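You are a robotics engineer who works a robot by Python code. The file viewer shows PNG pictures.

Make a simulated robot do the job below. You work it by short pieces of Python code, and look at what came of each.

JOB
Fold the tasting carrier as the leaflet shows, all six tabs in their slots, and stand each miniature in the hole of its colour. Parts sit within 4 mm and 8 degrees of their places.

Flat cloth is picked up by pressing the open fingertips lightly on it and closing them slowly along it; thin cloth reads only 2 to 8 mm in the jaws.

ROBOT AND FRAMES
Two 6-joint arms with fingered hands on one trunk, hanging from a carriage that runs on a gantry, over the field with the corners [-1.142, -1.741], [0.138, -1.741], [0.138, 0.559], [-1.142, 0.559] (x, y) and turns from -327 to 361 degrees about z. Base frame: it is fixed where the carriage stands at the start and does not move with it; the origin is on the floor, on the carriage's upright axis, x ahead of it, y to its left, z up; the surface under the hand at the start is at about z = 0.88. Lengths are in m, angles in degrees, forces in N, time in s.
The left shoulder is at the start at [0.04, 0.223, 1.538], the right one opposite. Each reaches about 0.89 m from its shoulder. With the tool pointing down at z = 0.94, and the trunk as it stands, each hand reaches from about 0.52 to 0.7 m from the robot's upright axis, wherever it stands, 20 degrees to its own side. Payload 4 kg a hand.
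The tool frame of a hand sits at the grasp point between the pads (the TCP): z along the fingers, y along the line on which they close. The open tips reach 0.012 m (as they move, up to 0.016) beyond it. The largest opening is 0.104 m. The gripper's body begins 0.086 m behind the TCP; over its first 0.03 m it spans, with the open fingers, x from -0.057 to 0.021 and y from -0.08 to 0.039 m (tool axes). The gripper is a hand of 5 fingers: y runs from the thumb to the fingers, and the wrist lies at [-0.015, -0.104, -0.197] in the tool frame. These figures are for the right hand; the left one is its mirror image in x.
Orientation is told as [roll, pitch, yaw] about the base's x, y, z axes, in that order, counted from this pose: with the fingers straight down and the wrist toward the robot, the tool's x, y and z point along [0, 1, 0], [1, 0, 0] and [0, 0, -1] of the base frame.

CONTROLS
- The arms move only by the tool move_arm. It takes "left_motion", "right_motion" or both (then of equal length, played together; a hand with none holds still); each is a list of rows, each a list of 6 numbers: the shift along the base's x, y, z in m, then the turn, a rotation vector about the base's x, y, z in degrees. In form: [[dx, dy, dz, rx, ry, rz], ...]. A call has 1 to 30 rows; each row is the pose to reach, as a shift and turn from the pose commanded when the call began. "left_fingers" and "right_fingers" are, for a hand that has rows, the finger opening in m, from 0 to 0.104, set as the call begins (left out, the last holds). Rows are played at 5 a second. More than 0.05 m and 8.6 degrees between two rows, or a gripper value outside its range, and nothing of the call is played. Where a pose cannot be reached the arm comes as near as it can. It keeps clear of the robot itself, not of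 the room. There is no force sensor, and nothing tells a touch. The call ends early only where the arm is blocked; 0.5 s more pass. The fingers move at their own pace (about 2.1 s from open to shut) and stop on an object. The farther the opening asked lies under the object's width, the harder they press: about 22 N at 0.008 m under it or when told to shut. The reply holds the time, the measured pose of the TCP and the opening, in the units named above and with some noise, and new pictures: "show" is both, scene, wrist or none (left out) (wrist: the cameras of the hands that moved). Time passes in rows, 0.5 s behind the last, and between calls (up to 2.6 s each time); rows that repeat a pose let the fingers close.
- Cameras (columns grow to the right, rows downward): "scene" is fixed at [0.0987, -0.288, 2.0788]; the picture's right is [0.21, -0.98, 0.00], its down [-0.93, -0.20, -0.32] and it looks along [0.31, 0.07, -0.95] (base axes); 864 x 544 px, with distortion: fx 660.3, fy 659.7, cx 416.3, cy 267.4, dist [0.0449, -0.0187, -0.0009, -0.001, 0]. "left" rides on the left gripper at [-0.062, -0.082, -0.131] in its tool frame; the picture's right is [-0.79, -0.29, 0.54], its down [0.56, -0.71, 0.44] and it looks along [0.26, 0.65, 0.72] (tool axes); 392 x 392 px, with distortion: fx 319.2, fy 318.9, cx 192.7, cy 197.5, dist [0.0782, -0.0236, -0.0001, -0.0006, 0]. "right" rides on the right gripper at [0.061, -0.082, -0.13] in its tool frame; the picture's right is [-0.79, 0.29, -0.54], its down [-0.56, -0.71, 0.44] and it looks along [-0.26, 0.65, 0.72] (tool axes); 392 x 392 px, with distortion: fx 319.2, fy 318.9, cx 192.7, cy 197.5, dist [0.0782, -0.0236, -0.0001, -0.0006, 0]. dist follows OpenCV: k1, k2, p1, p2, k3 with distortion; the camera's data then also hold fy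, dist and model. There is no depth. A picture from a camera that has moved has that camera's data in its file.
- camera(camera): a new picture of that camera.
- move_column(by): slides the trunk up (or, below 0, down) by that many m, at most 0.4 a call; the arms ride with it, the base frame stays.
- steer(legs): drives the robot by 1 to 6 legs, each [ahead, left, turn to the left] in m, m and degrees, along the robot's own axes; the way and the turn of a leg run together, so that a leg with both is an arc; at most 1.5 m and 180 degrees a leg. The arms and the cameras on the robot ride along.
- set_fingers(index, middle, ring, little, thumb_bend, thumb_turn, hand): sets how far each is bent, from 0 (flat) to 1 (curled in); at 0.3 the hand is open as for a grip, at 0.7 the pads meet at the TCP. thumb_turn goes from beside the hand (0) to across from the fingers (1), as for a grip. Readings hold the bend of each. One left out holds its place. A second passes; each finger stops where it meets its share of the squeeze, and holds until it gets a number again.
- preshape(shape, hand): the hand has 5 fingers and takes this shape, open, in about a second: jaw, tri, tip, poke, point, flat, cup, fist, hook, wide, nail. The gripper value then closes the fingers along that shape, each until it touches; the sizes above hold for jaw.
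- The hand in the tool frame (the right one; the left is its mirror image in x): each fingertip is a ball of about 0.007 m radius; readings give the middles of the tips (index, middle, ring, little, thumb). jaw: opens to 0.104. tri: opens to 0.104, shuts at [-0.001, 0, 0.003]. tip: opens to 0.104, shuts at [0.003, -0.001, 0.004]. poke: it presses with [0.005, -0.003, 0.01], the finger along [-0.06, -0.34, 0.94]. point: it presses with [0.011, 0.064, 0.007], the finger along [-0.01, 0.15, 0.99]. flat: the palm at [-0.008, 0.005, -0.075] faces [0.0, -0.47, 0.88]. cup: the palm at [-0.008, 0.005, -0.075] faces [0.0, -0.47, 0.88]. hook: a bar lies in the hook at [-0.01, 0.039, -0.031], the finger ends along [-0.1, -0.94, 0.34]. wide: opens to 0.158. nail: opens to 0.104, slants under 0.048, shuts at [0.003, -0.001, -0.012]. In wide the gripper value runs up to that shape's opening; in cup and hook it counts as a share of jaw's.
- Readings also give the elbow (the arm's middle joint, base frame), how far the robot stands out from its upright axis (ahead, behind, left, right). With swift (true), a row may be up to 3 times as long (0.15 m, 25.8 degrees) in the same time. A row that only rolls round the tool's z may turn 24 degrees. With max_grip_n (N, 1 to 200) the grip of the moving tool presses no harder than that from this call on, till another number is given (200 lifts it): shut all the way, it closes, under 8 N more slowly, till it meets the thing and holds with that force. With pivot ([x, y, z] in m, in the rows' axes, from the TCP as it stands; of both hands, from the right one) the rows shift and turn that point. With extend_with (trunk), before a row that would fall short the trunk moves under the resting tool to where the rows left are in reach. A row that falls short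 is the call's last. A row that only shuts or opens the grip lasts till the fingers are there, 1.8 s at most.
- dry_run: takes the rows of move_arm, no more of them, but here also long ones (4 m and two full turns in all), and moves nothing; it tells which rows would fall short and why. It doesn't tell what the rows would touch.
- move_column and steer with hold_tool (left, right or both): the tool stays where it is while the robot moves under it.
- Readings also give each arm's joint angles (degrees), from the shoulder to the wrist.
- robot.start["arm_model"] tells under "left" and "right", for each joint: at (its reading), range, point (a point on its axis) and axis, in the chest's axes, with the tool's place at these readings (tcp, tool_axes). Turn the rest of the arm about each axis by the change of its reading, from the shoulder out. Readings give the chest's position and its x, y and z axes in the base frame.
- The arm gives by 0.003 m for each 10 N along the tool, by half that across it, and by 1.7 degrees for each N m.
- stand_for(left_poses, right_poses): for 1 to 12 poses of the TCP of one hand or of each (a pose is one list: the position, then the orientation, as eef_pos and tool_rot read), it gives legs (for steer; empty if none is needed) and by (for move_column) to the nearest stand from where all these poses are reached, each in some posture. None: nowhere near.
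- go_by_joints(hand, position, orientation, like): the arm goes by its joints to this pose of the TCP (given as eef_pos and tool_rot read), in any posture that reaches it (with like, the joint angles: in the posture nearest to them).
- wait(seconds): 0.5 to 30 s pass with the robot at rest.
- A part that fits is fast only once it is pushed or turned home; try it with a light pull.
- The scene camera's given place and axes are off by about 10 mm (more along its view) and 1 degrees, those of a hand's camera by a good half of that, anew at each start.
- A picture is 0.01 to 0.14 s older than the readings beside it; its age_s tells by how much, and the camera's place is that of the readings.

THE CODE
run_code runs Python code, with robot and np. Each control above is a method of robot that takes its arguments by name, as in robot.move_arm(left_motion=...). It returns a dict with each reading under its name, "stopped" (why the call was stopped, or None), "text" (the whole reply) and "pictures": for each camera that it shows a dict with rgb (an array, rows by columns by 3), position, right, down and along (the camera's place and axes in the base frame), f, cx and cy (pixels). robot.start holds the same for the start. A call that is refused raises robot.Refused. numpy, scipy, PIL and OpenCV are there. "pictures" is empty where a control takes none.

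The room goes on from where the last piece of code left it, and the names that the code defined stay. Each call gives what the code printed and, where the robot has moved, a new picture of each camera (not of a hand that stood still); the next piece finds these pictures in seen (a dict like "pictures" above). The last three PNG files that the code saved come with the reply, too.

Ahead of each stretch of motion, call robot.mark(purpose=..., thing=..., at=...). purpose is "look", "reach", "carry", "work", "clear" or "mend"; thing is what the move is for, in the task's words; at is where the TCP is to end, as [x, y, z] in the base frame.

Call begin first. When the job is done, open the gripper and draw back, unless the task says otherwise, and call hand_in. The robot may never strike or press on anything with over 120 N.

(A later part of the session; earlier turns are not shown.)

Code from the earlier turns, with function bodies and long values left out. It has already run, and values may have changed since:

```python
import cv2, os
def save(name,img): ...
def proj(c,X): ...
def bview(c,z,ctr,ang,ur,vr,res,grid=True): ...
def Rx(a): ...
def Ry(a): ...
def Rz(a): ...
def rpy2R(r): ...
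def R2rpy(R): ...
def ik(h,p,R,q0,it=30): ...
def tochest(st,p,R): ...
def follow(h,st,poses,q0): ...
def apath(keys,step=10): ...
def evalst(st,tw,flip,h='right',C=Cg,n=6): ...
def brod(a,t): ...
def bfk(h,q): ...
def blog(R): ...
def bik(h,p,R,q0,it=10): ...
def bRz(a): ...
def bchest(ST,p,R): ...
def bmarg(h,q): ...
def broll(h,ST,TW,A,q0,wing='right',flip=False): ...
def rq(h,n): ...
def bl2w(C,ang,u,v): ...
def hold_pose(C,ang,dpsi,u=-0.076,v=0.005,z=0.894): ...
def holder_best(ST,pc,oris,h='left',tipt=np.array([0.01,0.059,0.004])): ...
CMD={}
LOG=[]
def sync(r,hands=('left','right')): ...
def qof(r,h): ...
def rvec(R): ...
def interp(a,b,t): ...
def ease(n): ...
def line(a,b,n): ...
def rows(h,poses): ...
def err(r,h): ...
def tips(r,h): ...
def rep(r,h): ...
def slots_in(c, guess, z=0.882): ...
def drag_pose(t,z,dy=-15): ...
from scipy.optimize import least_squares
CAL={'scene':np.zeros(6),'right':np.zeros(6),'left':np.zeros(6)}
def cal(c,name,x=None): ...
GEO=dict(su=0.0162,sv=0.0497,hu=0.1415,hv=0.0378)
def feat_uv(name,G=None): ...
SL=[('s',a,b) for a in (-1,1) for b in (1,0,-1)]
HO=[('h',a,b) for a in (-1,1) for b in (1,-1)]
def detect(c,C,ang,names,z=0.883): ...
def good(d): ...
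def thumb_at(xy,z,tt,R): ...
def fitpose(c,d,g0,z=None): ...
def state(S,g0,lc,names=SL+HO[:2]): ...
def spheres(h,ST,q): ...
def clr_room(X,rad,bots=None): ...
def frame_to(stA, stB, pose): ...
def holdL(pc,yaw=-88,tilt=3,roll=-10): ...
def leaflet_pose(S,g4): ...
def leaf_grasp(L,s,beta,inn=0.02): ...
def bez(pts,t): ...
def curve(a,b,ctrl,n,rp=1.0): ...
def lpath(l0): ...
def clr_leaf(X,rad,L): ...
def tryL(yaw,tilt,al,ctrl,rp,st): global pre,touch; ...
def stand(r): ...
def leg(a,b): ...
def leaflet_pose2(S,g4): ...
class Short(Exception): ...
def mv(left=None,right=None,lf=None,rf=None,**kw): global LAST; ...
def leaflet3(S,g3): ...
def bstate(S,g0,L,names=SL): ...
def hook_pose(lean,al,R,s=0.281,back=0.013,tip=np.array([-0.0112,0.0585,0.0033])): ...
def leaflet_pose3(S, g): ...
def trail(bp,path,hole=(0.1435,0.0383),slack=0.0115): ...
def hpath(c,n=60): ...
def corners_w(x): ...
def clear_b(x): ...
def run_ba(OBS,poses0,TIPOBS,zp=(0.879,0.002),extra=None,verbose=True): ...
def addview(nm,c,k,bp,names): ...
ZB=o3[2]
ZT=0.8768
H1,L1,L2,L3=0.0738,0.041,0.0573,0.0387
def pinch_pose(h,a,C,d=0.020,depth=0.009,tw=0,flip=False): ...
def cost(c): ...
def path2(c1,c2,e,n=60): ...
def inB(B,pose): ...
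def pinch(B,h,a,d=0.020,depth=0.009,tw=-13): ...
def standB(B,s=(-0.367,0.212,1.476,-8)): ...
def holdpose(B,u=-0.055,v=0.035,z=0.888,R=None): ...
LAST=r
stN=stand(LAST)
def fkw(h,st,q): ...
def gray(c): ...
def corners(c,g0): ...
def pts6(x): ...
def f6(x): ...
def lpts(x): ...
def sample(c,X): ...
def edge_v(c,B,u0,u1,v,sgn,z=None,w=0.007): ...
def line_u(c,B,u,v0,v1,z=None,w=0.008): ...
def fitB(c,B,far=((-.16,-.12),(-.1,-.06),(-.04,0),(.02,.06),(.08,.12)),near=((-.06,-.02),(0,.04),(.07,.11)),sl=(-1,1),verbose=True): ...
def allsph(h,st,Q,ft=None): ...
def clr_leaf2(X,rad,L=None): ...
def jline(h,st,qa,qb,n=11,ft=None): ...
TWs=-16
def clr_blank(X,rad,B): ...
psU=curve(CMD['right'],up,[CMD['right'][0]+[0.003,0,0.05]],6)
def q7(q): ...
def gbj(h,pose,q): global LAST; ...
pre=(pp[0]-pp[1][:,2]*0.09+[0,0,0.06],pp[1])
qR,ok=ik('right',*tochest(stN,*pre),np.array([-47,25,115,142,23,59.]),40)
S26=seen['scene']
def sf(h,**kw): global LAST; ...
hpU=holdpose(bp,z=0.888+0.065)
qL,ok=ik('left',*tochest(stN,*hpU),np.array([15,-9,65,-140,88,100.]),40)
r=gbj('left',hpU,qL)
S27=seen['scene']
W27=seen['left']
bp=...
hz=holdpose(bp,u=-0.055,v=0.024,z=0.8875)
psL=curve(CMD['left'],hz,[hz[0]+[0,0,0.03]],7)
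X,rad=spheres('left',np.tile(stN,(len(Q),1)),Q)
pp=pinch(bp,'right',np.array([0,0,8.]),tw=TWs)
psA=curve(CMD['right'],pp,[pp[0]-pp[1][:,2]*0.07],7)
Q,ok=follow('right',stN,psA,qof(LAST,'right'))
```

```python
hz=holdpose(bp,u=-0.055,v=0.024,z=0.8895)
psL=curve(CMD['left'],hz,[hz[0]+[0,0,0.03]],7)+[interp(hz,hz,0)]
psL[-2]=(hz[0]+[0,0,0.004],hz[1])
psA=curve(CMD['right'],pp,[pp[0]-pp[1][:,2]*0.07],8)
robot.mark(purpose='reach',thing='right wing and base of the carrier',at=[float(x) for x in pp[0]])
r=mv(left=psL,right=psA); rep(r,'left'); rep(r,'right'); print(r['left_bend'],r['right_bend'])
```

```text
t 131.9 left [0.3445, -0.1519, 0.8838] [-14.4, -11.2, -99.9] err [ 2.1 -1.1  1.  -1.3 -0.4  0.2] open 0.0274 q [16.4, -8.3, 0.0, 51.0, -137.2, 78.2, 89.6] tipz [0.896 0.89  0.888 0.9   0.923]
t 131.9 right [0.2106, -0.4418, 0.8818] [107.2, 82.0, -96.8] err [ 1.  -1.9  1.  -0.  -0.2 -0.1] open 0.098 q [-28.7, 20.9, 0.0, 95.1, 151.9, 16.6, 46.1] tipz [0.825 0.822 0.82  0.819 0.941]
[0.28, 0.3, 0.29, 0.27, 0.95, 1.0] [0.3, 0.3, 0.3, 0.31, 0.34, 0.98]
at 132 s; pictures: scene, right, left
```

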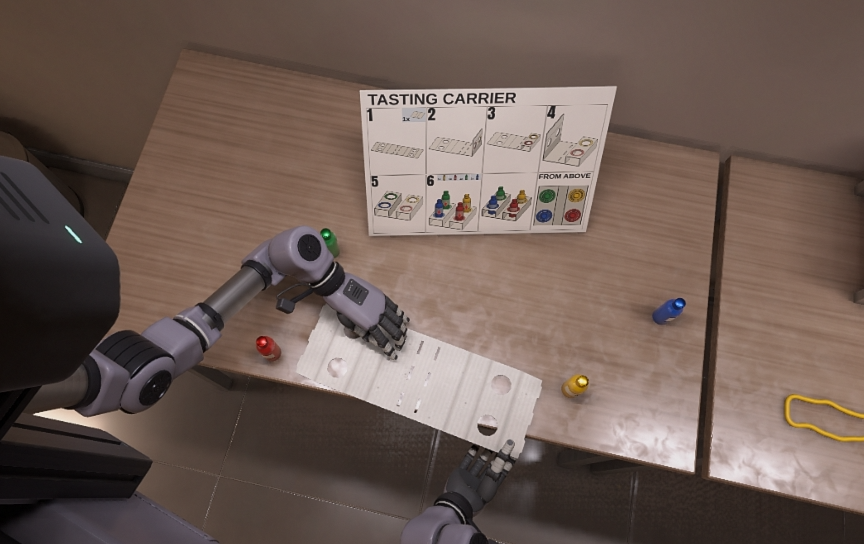

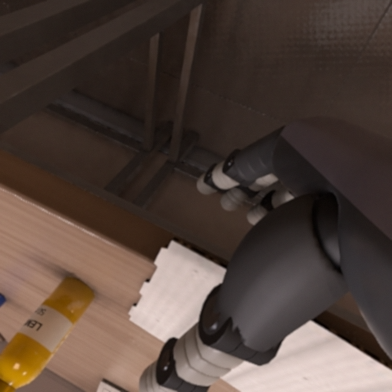

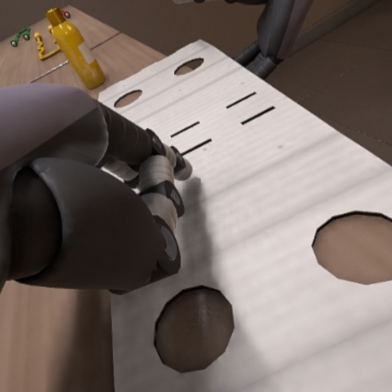

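```python
S28=seen['scene']; W28=seen['left']; V28=seen['right']; bp27=bp.copy()
FAR=((.0,.03),(.03,.06),(.08,.12),(.13,.165)); NEAR=((-.06,-.02),(0,.04),(.05,.08),(.08,.11))
bp=fitB(cal(S28,'scene'),bp,far=FAR,near=NEAR,sl=(1,))
dd=[]
for c,B in ((W27,bp27),(W28,bp)):
    d=detect(cal(c,'left'),B,B[2],SL+HO,ZB); print({k:(v[0].round(1),np.round(v[1],1)) for k,v in d.items()}); dd.append(d)
save('a.png',bview(cal(W28,'left'),ZB,bp[:2],bp[2],(-0.2,0.24),(-0.1,0.1),0.0004))
save('b.png',bview(cal(S28,'scene'),ZB,bp[:2],bp[2],(-0.2,0.26),(-0.14,0.1),0.0004))
save('c.png',bview(cal(V28,'right'),ZB,bp[:2],bp[2],(0.05,0.26),(-0.1,0.1),0.0003))
```

```text
B [  0.301  -0.26  -98.111] halfwidth 0.0756 res [-0.04 -0.1   0.17 -0.02  0.07 -0.   -0.04 -0.03]
{('s', -1, 1): (array([162.6, 234.6]), array([22.2, 42.3])), ('s', -1, 0): (array([232.3, 197. ]), array([ 5.1, 27.6])), ('s', -1, -1): (array([286.6, 170.1]), array([ 5.4, 27.3])), ('s', 1, 1): (array([177.1, 202.1]), array([22.2, 14.1])), ('s', 1, 0): (array([219.6, 176.5]), array([ 5.4, 27.3])), ('s', 1, -1): (array([269. , 151.6]), array([ 5.4, 27.6])), ('h', -1, 1): (array([248.9, 402.5]), array([51.6, 52.2])), ('h', -1, -1): (array([406.1, 312.2]), array([52.2, 49.5])), ('h', 1, 1): (array([147.9, 145.5]), array([52.2, 52.2])), ('h', 1, -1): (array([213.6, 106.6]), array([39.6, 39. ]))}
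{('s', -1, 1): (array([125.7, 191.6]), array([22.2, 42.3])), ('s', -1, 0): (array([172.8, 166.7]), array([22.2, 42.3])), ('s', -1, -1): (array([257.5, 115. ]), array([ 5.4, 27.9])), ('s', 1, 1): (array([142.9, 157.5]), array([22.2, 34.5])), ('s', 1, 0): (array([158.7, 153.9]), array([22.2, 28.2])), ('s', 1, -1): (array([258.5, 101.4]), array([22.2, 36.6])), ('h', -1, 1): (array([191.6, 324.3]), array([39.6, 39.6])), ('h', -1, -1): (array([384.4, 247.2]), array([50.1, 47.7])), ('h', 1, 1): (array([127.4,  98.2]), array([37.5, 39.3])), ('h', 1, -1): (array([188.5,  66. ]), array([36.9, 39.6]))}
at 132 s; pictures: a.png, b.png, c.png
```

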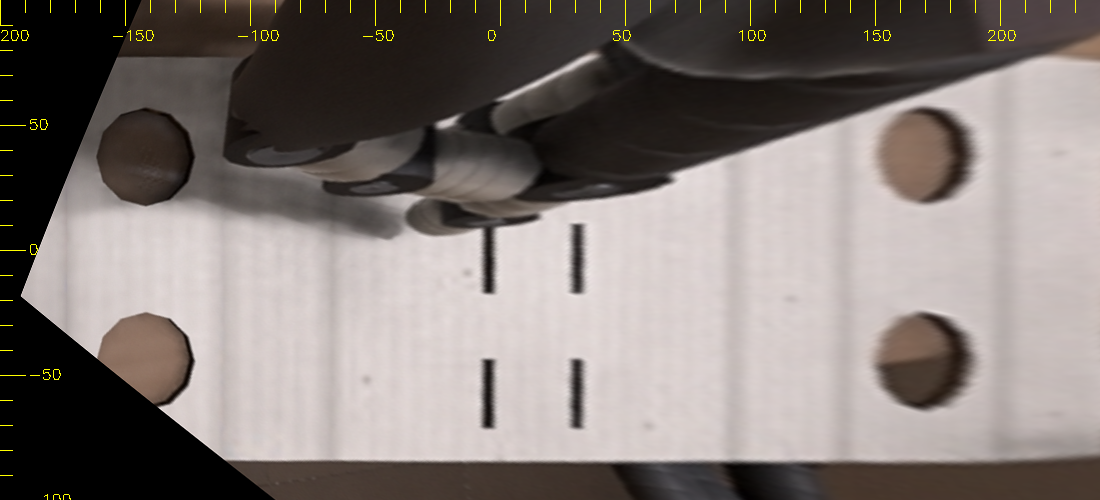

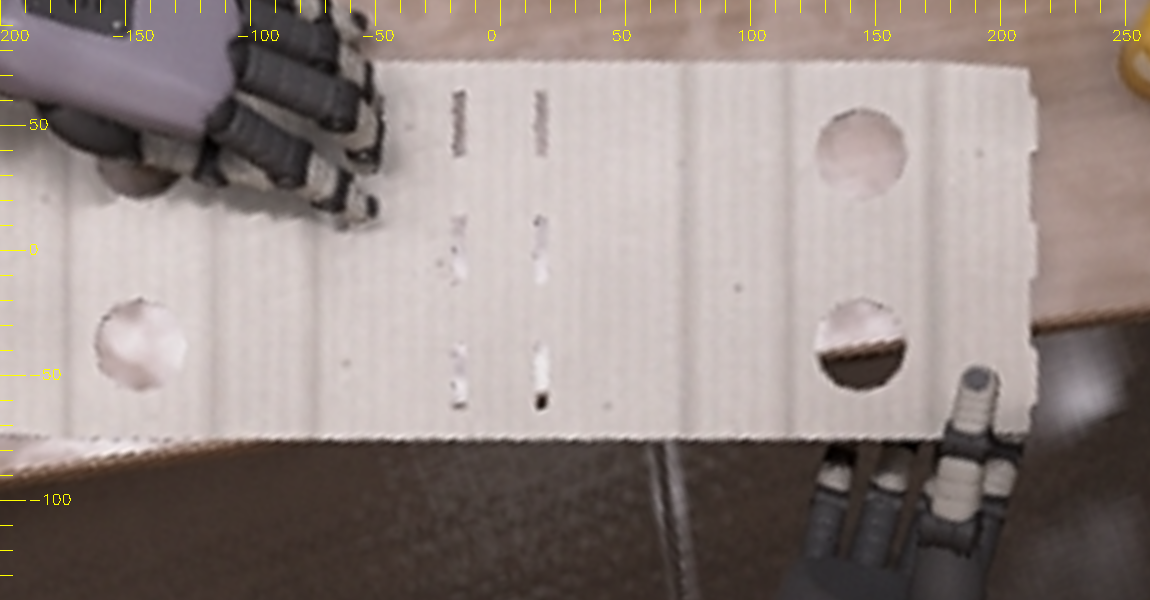

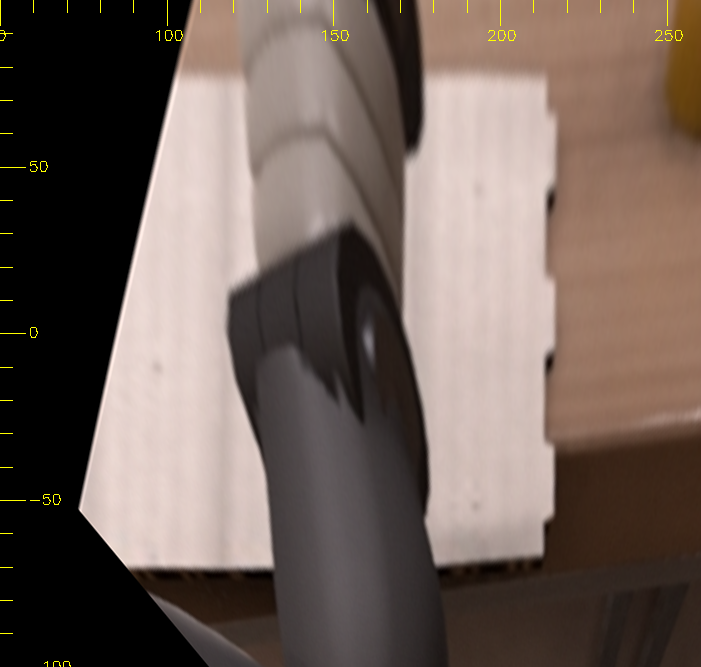

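```python
def fitcam(name,obs,x0=None,prior=(.004,.004,.007,.4,.4,.4)):
    def f(x):
        r=[x/np.array(prior)]
        for c,B,d in obs:
            X=np.array([np.r_[bl2w(B,B[2],*feat_uv(k)),ZB] for k in d]); r.append(((proj(cal(c,name,x),X)-np.array(list(d.values())))/0.6).ravel())
        return np.concatenate(r)
    s=least_squares(f,np.zeros(6) if x0 is None else x0,x_scale=[.001]*3+[.1]*3); print(s.x.round(4),'res',s.fun[6:].round(1)); return s.x
o27={k:dd[0][k][0] for k in [('s',-1,0),('s',-1,-1),('s',1,0),('s',1,-1),('h',1,-1)]}
o28={k:dd[1][k][0] for k in [('s',-1,-1),('h',-1,1),('h',1,1),('h',1,-1)]}
CAL['left']=fitcam('left',[(W27,bp27,o27),(W28,bp,o28)])
o27=good(detect(cal(W27,'left'),bp27,bp27[2],SL+HO,ZB)); o28=good(detect(cal(W28,'left'),bp,bp[2],SL+HO,ZB)); print(list(o27),list(o28))
CAL['left']=fitcam('left',[(W27,bp27,o27),(W28,bp,o28)])
save('a.png',bview(cal(W28,'left'),ZB,bp[:2],bp[2],(-0.2,0.24),(-0.1,0.1),0.0004))
```

```text
[ 0.001  0.005  0.009  0.081  0.482 -0.388] res [-2.2  0.  -2.2 -0.8 -1.6  0.  -1.6 -0.5 -0.2  0.5  1.8 -1.7  0.9  1.1  2.5  1.3  2.1 -0.3]
[('s', -1, 0), ('s', -1, -1), ('s', 1, 0), ('s', 1, -1), ('h', 1, -1)] [('s', -1, -1), ('s', 1, 0), ('s', 1, -1), ('h', -1, 1), ('h', 1, 1), ('h', 1, -1)]
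[ 0.001  0.005  0.008  0.154  0.515 -0.495] res [-2.6  0.1 -2.7 -0.8 -1.9  0.1 -1.9 -0.6 -0.5  0.4  1.2 -1.4  1.4  0.2  1.5 -1.3  0.7  1.2  2.4  1.8  2.   0.1]
at 132 s; pictures: a.png
```

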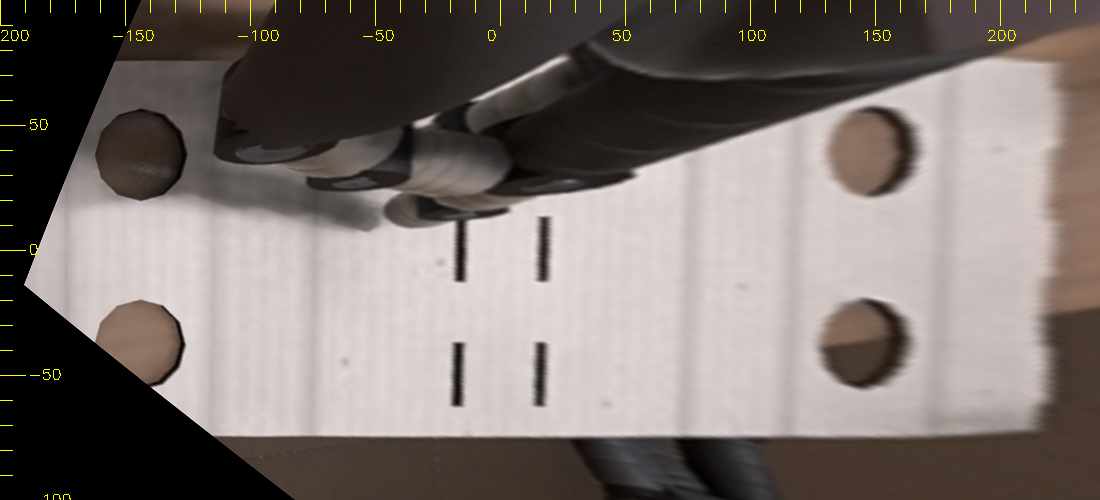

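```python
robot.mark(purpose='reach',thing='right wing of the carrier',at=[float(x) for x in pp[0]])
r=sf('right',index=0.8,middle=0.8,thumb_bend=0.8)
print(r['right_fingertips'])
r=robot.wait(seconds=1.0); LAST=r; LOG.append(r); rep(r,'right'); print(r['right_bend'],r['right_fingertips']); print(tips(r,'right').round(4))
```

```text
t 133.2 right [0.57, 0.65, 0.3, 0.31, 0.75, 0.97] open 0.0058 None
[[0.0064, 0.0176, 0.0069], [-0.0101, 0.0162, -0.0006], [-0.0311, 0.0583, -0.0001], [-0.0551, 0.0553, -0.0179], [0.0084, -0.0022, 0.001]]
t 134.2 right [0.2116, -0.4403, 0.8833] [107.9, 81.6, -96.0] err [ 2.  -0.4  2.5 -0.4 -0.2 -0. ] open 0.0001 q [-28.8, 20.8, 0.0, 95.6, 151.6, 16.9, 46.1] tipz [0.875 0.875 0.821 0.82  0.888]
[0.67, 0.72, 0.3, 0.31, 0.74, 0.97] [[0.0049, 0.0094, 0.0048], [-0.0098, 0.0072, -0.0046], [-0.0311, 0.0583, -0.0001], [-0.0551, 0.0553, -0.0179], [0.0078, -0.0034, 0.0007]]
[[ 0.214 -0.448  0.875]
 [ 0.211 -0.431  0.875]
 [ 0.223 -0.421  0.821]
 [ 0.217 -0.391  0.82 ]
 [ 0.209 -0.447  0.888]]
at 134 s; pictures: scene, right
```

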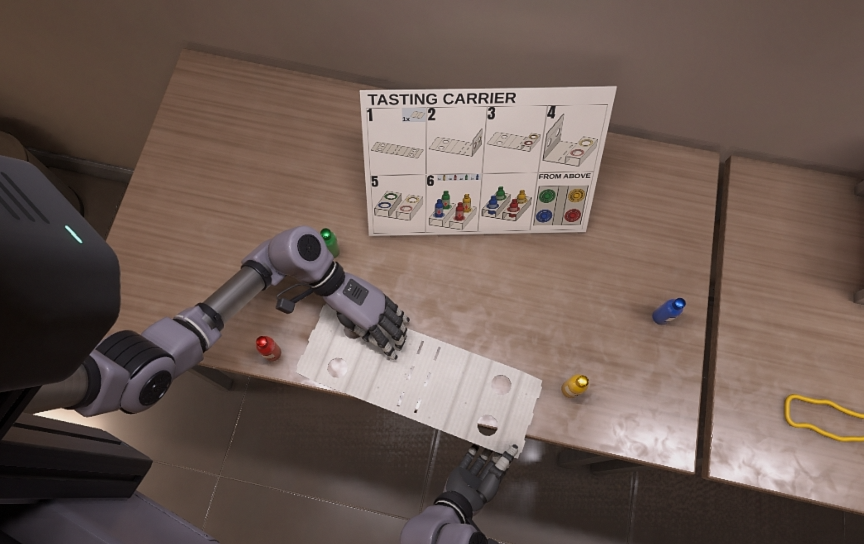

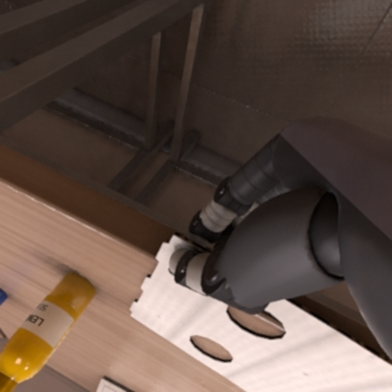

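```python
robot.mark(purpose='mend',thing='right wing of the carrier',at=[float(x) for x in pp[0]])
pp=pinch(bp,'right',np.array([0,0,8.]),tw=TWs,depth=0.0095); pq=(pp[0]-[0,0,0.001],pp[1])
r=mv(right=[pq],rf=0.022); rep(r,'right'); print(r['right_bend'],r['right_fingertips'])
```

```text
t 134.8 right [0.2115, -0.4415, 0.8801] [107.2, 81.8, -96.7] err [ 1.3 -0.3  0.3 -0.2 -0.1  0.2] open 0.013 q [-28.6, 20.8, 0.0, 95.1, 151.7, 16.7, 46.1] tipz [0.871 0.87  0.818 0.817 0.887]
[0.67, 0.72, 0.3, 0.31, 0.69, 0.97] [[0.0059, 0.0098, 0.0057], [-0.0104, 0.0082, -0.005], [-0.0311, 0.0583, -0.0001], [-0.0551, 0.0553, -0.0179], [0.008, -0.0061, 0.0023]]
at 135 s; pictures: scene, right
```

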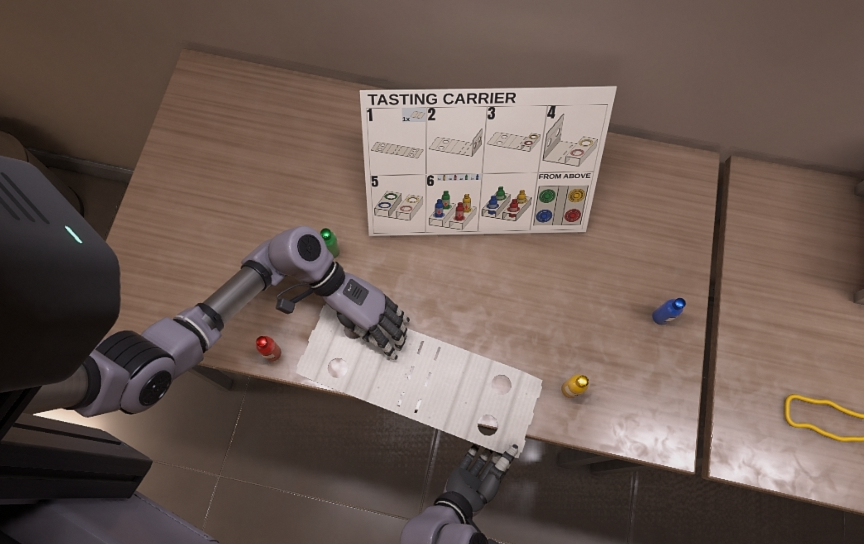

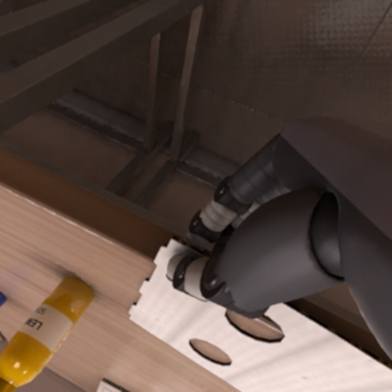

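```python
r=robot.wait(seconds=0.5); LAST=r; LOG.append(r); rep(r,'right'); print(r['right_shape'],r['right_bend'],r['right_fingertips'])
```

```text
t 135.7 right [0.212, -0.441, 0.8799] [107.0, 82.1, -96.9] err [ 1.8  0.2  0.1  0.1 -0.2  0.2] open 0.0284 q [-28.5, 20.9, 0.0, 94.8, 152.0, 16.5, 46.0] tipz [0.863 0.857 0.818 0.817 0.899]
jaw [0.62, 0.59, 0.3, 0.31, 0.61, 1.0] [[0.0066, 0.0178, 0.0038], [-0.011, 0.0217, 0.004], [-0.0311, 0.0583, -0.0001], [-0.0551, 0.0553, -0.0179], [0.0006, -0.0191, 0.0027]]
at 136 s; pictures: scene, right
```

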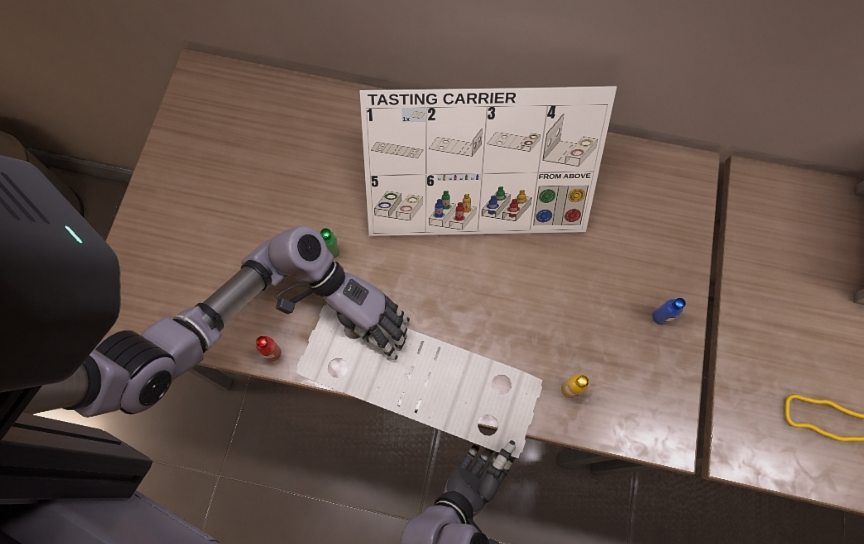

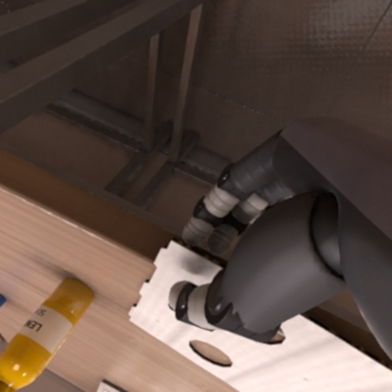

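```python
robot.mark(purpose='reach',thing='right wing of the carrier',at=[float(x) for x in pq[0]])
r=mv(right=[pq],rf=0.0); rep(r,'right'); print(r['right_shape'],r['right_bend'],r['right_fingertips']); print(tips(r,'right').round(4))
```

```text
t 137.8 right [0.2121, -0.4409, 0.88] [107.2, 82.0, -96.6] err [ 1.9  0.3  0.2 -0.  -0.2  0.3] open 0.0026 q [-28.5, 20.9, 0.0, 94.8, 152.1, 16.5, 46.0] tipz [0.878 0.877 0.85  0.841 0.891]
jaw [0.7, 0.71, 0.55, 0.5, 0.63, 1.0] [[0.0057, 0.0028, 0.0045], [-0.0103, 0.0014, 0.0029], [-0.0285, 0.027, -0.0003], [-0.0501, 0.0323, -0.0109], [0.0003, -0.0108, 0.0017]]
[[ 0.214 -0.448  0.878]
 [ 0.219 -0.433  0.877]
 [ 0.223 -0.419  0.85 ]
 [ 0.222 -0.396  0.841]
 [ 0.214 -0.44   0.891]]
at 138 s; pictures: scene, right
```

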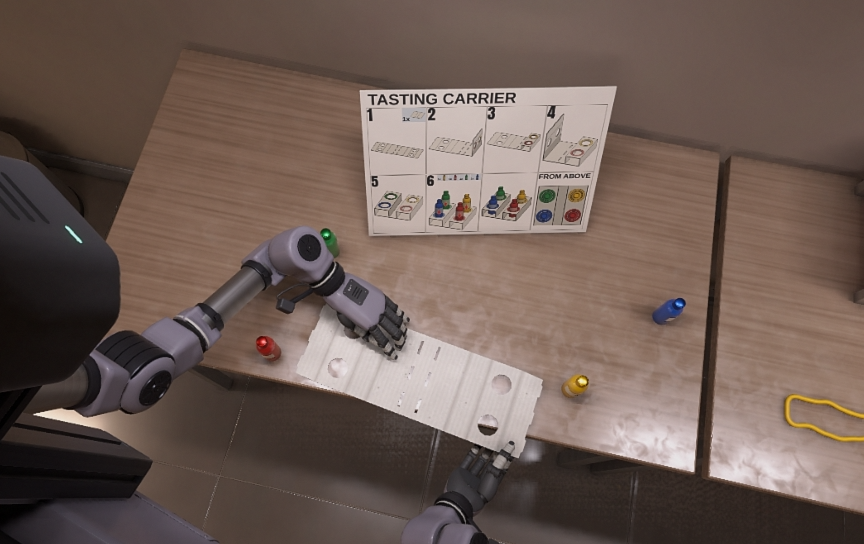

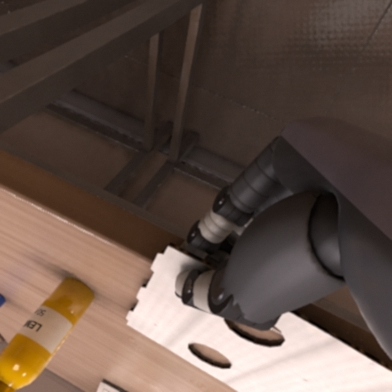

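```python
S29=seen['scene']; V29=seen['right']
r=robot.camera(camera='left'); W29=r['pictures']['left']; print(list(r.keys()))
r2=robot.camera(camera='right'); V29b=r2['pictures']['right']
def big(c,s=2.5): return cv2.resize(c['rgb'],None,fx=s,fy=s,interpolation=cv2.INTER_CUBIC)
save('a.png',big(W29)); save('b.png',np.hstack([big(V29,2),big(V29b,2)]))
bp=fitB(cal(S29,'scene'),bp,far=FAR[:3],near=NEAR,sl=(1,))
```

```text
['stopped', 'text', 'taken', 'pictures']
B [  0.301  -0.261 -97.978] halfwidth 0.0756 res [-0.05 -0.02  0.07  0.03  0.01  0.01 -0.05]
at 138 s; pictures: a.png, b.png
```

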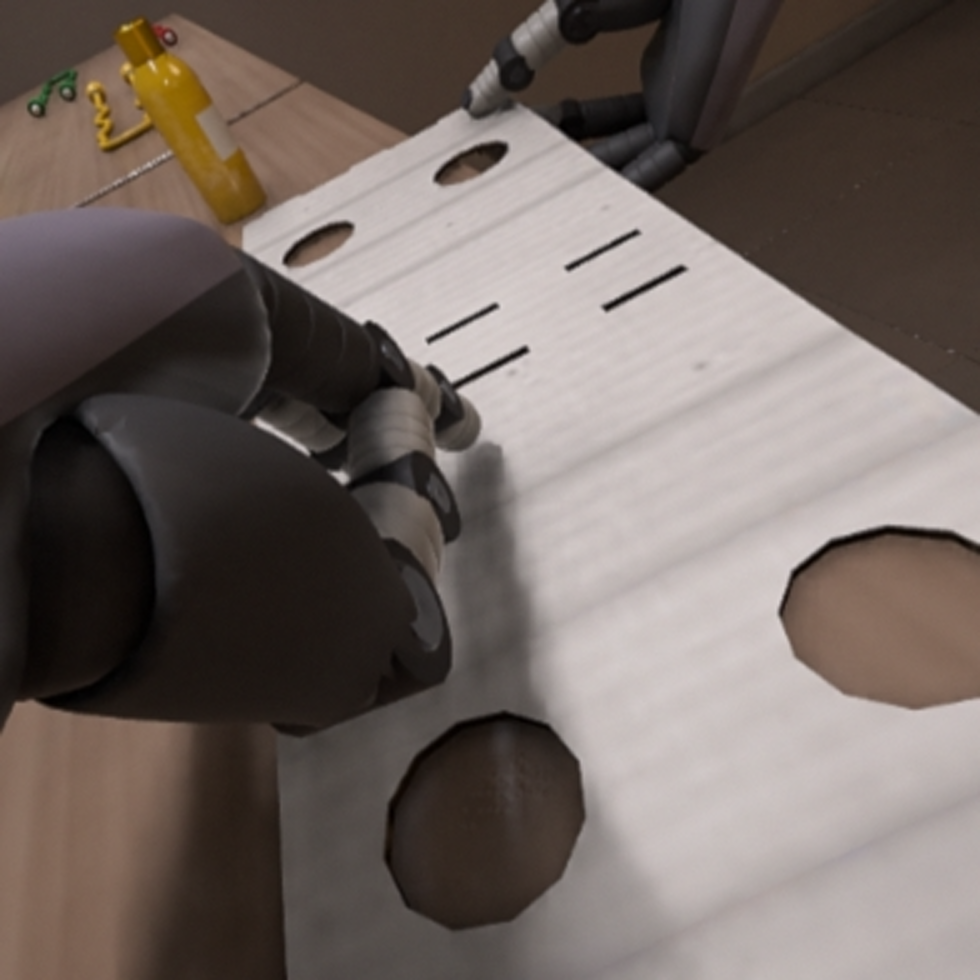

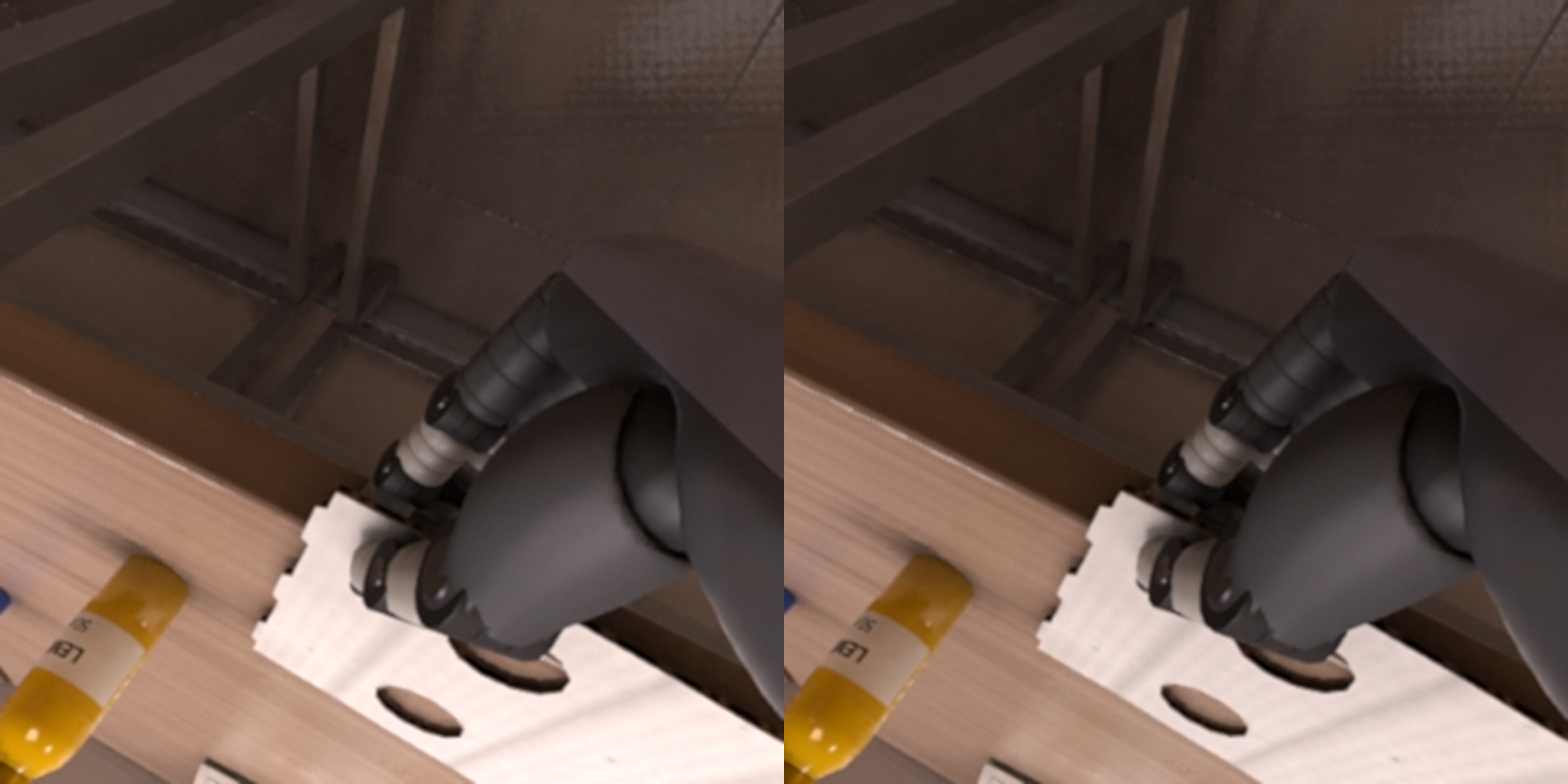

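```python
def toB(B,p):
    a=np.radians(B[2]); d=np.array(p)[...,:2]-B[:2]; return np.stack([d@[np.cos(a),np.sin(a)],d@[-np.sin(a),np.cos(a)],np.array(p)[...,2]-(ZT+0.00125)],-1)
Gt=np.array([0.0003,-0.0043,0.003])
def mpose(r,h): return np.array(r[h+'_eef_pos']),rpy2R(r[h+'_tool_rot'])
pm,Rm=mpose(LAST,'right'); Gb=toB(bp,pm+Rm@Gt); print('grip u,v,w',Gb.round(4),'cmd-based',toB(bp,CMD['right'][0]+CMD['right'][1]@Gt).round(4))
GR=dict(d=Gb[0]-(H1+L1+L2)+0.0002,v=toB(bp,CMD['right'][0]+CMD['right'][1]@Gt)[1],Gt=Gt,dl=5.,tw=TWs); print(GR)
def rollpose(B,h,a,G,off=(0,0,0),dphi=0):
    s=1 if h=='right' else -1; a=np.array(a,float); f=np.radians(np.cumsum(a))
    u=H1+L1*np.cos(f[0])+L2*np.cos(f[1])+G['d']*np.cos(f[2]); w=L1*np.sin(f[0])+L2*np.sin(f[1])+G['d']*np.sin(f[2])
    p=np.array([G['v']+off[1],-s*(u+off[0]),ZT+0.00125+w+off[2]]); R0=np.array([[0,-1,0],[0,0,-1],[1,0,0.]]).T
    R=Rx(-s*(a.sum()+G['dl']+dphi))@Rz(s*G['tw'])@R0
    return inB(B,(p-R@G['Gt'],R))
A1=apath([(3,2,-2),(8,14,0),(26,24,6),(48,28,18)],7.5)[1:]
ps=[rollpose(bp,'right',a,GR) for a in A1]
Q,ok=follow('right',stN,ps,qof(LAST,'right')); print(ok,len(ps)); 
for a,p,q in zip(A1,ps,Q): print(a.round(0),p[0].round(4),q.round(0))
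print(rows('right',ps)[0])
```

```text
grip u,v,w [ 0.191 -0.06   0.006] cmd-based [ 0.192 -0.062  0.006]
{'d': np.float64(0.01937160643395932), 'v': np.float64(-0.062308187812344554), 'Gt': array([ 0.   , -0.004,  0.003]), 'dl': 5.0, 'tw': -16}
True 14
[ 5.  6. -1.] [ 0.21  -0.44   0.891] [-29.  19.  98. 141.  20.  49.]
[ 6. 10. -1.] [ 0.211 -0.439  0.899] [-30.  16.  99. 131.  22.  50.]
[ 8. 14.  0.] [ 0.211 -0.436  0.908] [-30.  13. 100. 121.  24.  52.]
[12. 16.  1.] [ 0.211 -0.433  0.918] [-30.  10. 101. 110.  26.  54.]
[15. 18.  2.] [ 0.212 -0.429  0.927] [-30.   6. 100.  98.  27.  56.]
[19. 20.  4.] [ 0.213 -0.424  0.936] [-30.   3.  99.  85.  29.  60.]
[22. 22.  5.] [ 0.213 -0.418  0.945] [-29.  -0.  97.  72.  31.  64.]
[26. 24.  6.] [ 0.214 -0.412  0.953] [-28.  -3.  94.  61.  35.  67.]
[30. 25.  8.] [ 0.215 -0.406  0.959] [-27.  -4.  91.  52.  39.  69.]
[33. 25. 10.] [ 0.216 -0.399  0.965] [-26.  -5.  88.  44.  43.  70.]
[37. 26. 12.] [ 0.217 -0.392  0.971] [-25.  -6.  84.  38.  48.  70.]
[41. 27. 14.] [ 0.218 -0.385  0.975] [-24.  -7.  81.  33.  53.  69.]
[44. 27. 16.] [ 0.219 -0.377  0.98 ] [-23.  -7.  78.  29.  57.  68.]
[48. 28. 18.] [ 0.22  -0.369  0.983] [-22.  -7.  74.  25.  62.  66.]
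[0.0001678303721806551, 0.0012059021285292237, 0.010857576223455623, -6.271012241351637, 0.8863037534434343, 0.1320015060573846]
at 138 s; pictures: none, as the robot has not moved
```

```python
robot.mark(purpose='work',thing='right wing of the carrier',at=[float(x) for x in rollpose(bp,'right',(90,90,90),GR)[0]])
r=mv(right=ps); rep(r,'right'); rep(r,'left'); print(r['right_bend'],r['right_fingertips'])
W30=robot.camera(camera='left')['pictures']['left']; save('a.png',big(W30))
```

```text
t 141.1 right [0.223, -0.3702, 0.9837] [106.2, -8.6, -98.1] err [ 2.6 -1.5  0.7  0.4 -0.3 -0.1] open 0.0 q [-21.6, -6.7, 0.0, 74.5, 24.9, 62.1, 65.9] tipz [0.991 0.975 0.959 0.94  0.984]
t 141.1 left [0.346, -0.1522, 0.8848] [-14.5, -11.2, -99.9] err [ 3.6 -1.4  2.  -1.3 -0.3  0.2] open 0.0274 q [16.4, -8.3, 0.0, 51.1, -137.0, 78.0, 89.5] tipz [0.897 0.89  0.888 0.901 0.924]
[0.7, 0.72, 0.72, 0.72, 0.67, 1.0] [[0.0057, 0.0028, 0.0045], [-0.0101, 0.0013, 0.0032], [-0.026, -0.0005, 0.0011], [-0.0427, 0.0014, -0.0131], [0.0009, -0.0093, 0.002]]
at 141 s; pictures: scene, right, a.png
```

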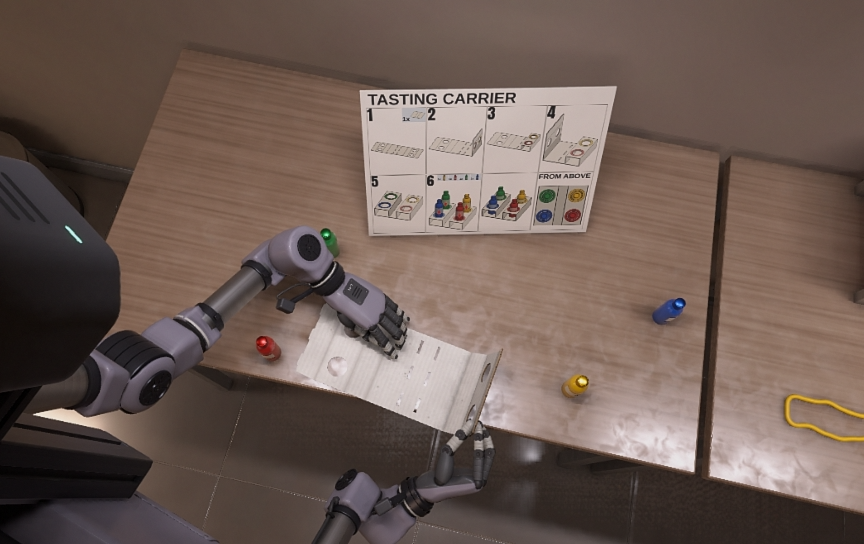

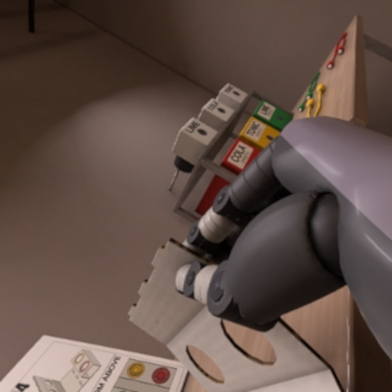

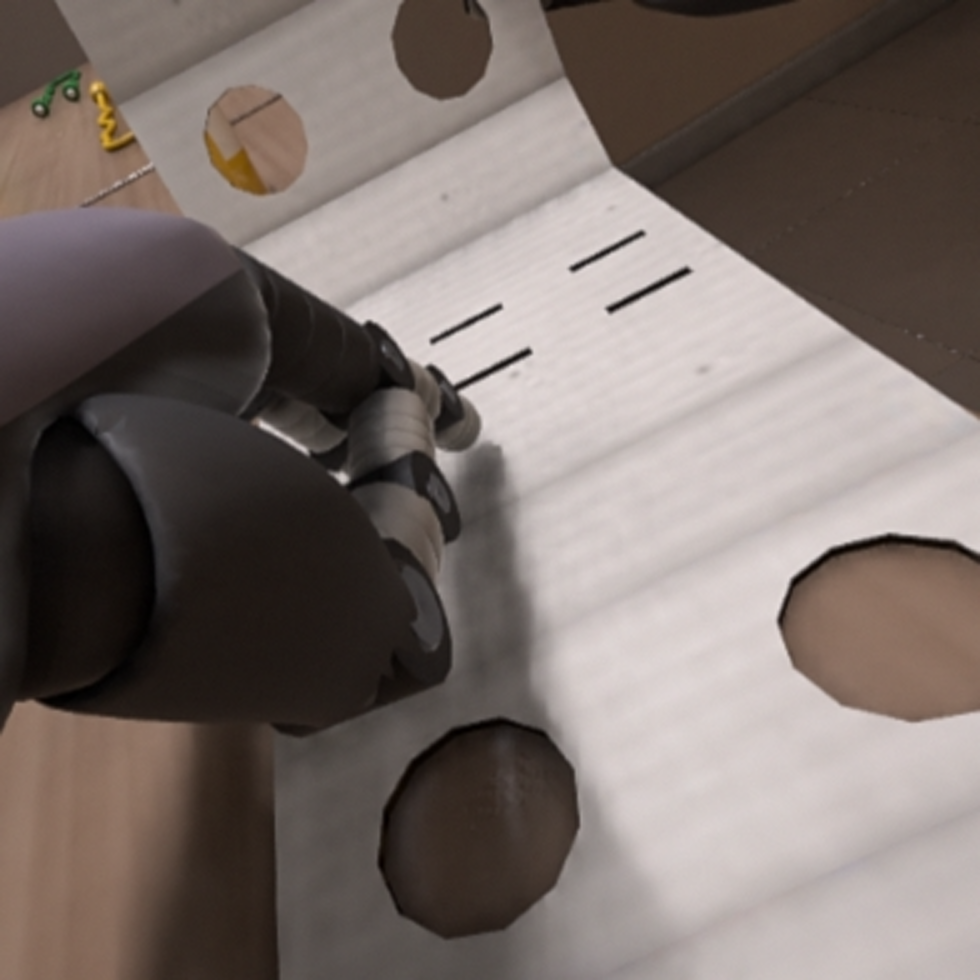

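```python
def wingpts(a,s=1):
    f=np.radians(np.cumsum(a)); P=[np.array([H1,0.])]
    for L,t in zip((L1,L2,L3),f): P.append(P[-1]+L*np.array([np.cos(t),np.sin(t)]))
    return np.array(P),f
def b2w(B,u,v,w): return np.r_[bl2w(B,B[2],u,v),ZT+0.00125+w]
def wire(B,a,s=1,side=0.0):
    P,f=wingpts(a); segs=[]; hw=[0.0756,0.0756,0.0756,0.072]
    def pt(i,l,v):
        q=P[i]+l*np.array([np.cos(f[i]),np.sin(f[i])])+side*np.array([-np.sin(f[i]),np.cos(f[i])]); return b2w(B,s*q[0],v,q[1])
    for i,L in enumerate((L1,L2,L3)):
        segs.append([pt(i,0,hw[i]),pt(i,L,hw[i+1]),pt(i,L,-hw[i+1]),pt(i,0,-hw[i]),pt(i,0,hw[i])])
    for v in (-1,0,1): segs.append([pt(2,L3,v*0.0505+0.012),pt(2,L3+0.0027,v*0.0505+0.011),pt(2,L3+0.0027,v*0.0505-0.011),pt(2,L3,v*0.0505-0.012)])
    for v in (-1,1): segs.append([pt(1,GEO['hu']-H1-L1+0.01775*np.cos(t),v*GEO['hv']+0.01775*np.sin(t)) for t in np.linspace(0,2*np.pi,25)])
    return segs
def basewire(B):
    segs=[[b2w(B,u,v,0.00125) for u,v in ((H1,.0756),(-H1,.0756),(-H1,-.0756),(H1,-.0756))]]
    for k in SL:
        u,v=feat_uv(k); segs.append([b2w(B,u+a*0.00225,v+b*0.0125,0.00125) for a,b in ((1,1),(1,-1),(-1,-1),(-1,1),(1,1))])
    return segs
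def overlay(c,segs,box,s,col=(0,255,0)):
    x0,y0,x1,y1=box; im=cv2.resize(c['rgb'][y0:y1,x0:x1],None,fx=s,fy=s,interpolation=cv2.INTER_CUBIC).copy()
    for sg in segs:
        X=np.array(sg); X=np.concatenate([np.linspace(a,b,5) for a,b in zip(X[:-1],X[1:])])
        if ((X-np.array(c['position']))@np.array(c['along'])).min()<0.02: continue
        uv=(proj(c,X)-[x0,y0]+0.5)*s-0.5
        if np.abs(uv).max()<5000: cv2.polylines(im,[np.round(uv*16).astype(np.int32)],False,col,1,cv2.LINE_AA,4)
    return im
S30=seen['scene']; V30=seen['right']
bp=fitB(cal(S30,'scene'),bp,far=((-.005,.02),(.02,.045),(.045,.07)),near=((-.06,-.02),(-.02,0.02),(.02,.06)),sl=(1,))
a=(48,28,18)
save('a.png',overlay(cal(S30,'scene'),wire(bp,a)+basewire(bp),(380,320,530,460),7))
save('b.png',overlay(cal(W30,'left'),wire(bp,a,side=0.00125)+basewire(bp),(0,0,392,250),3))
save('c.png',overlay(cal(V30,'right'),wire(bp,a,side=0.00125),(90,200,392,392),3.5))
```

```text
B [  0.302  -0.26  -98.685] halfwidth 0.0756 res [-0.   -0.    0.01  0.    0.   -0.  ]
at 141 s; pictures: a.png, b.png, c.png
```

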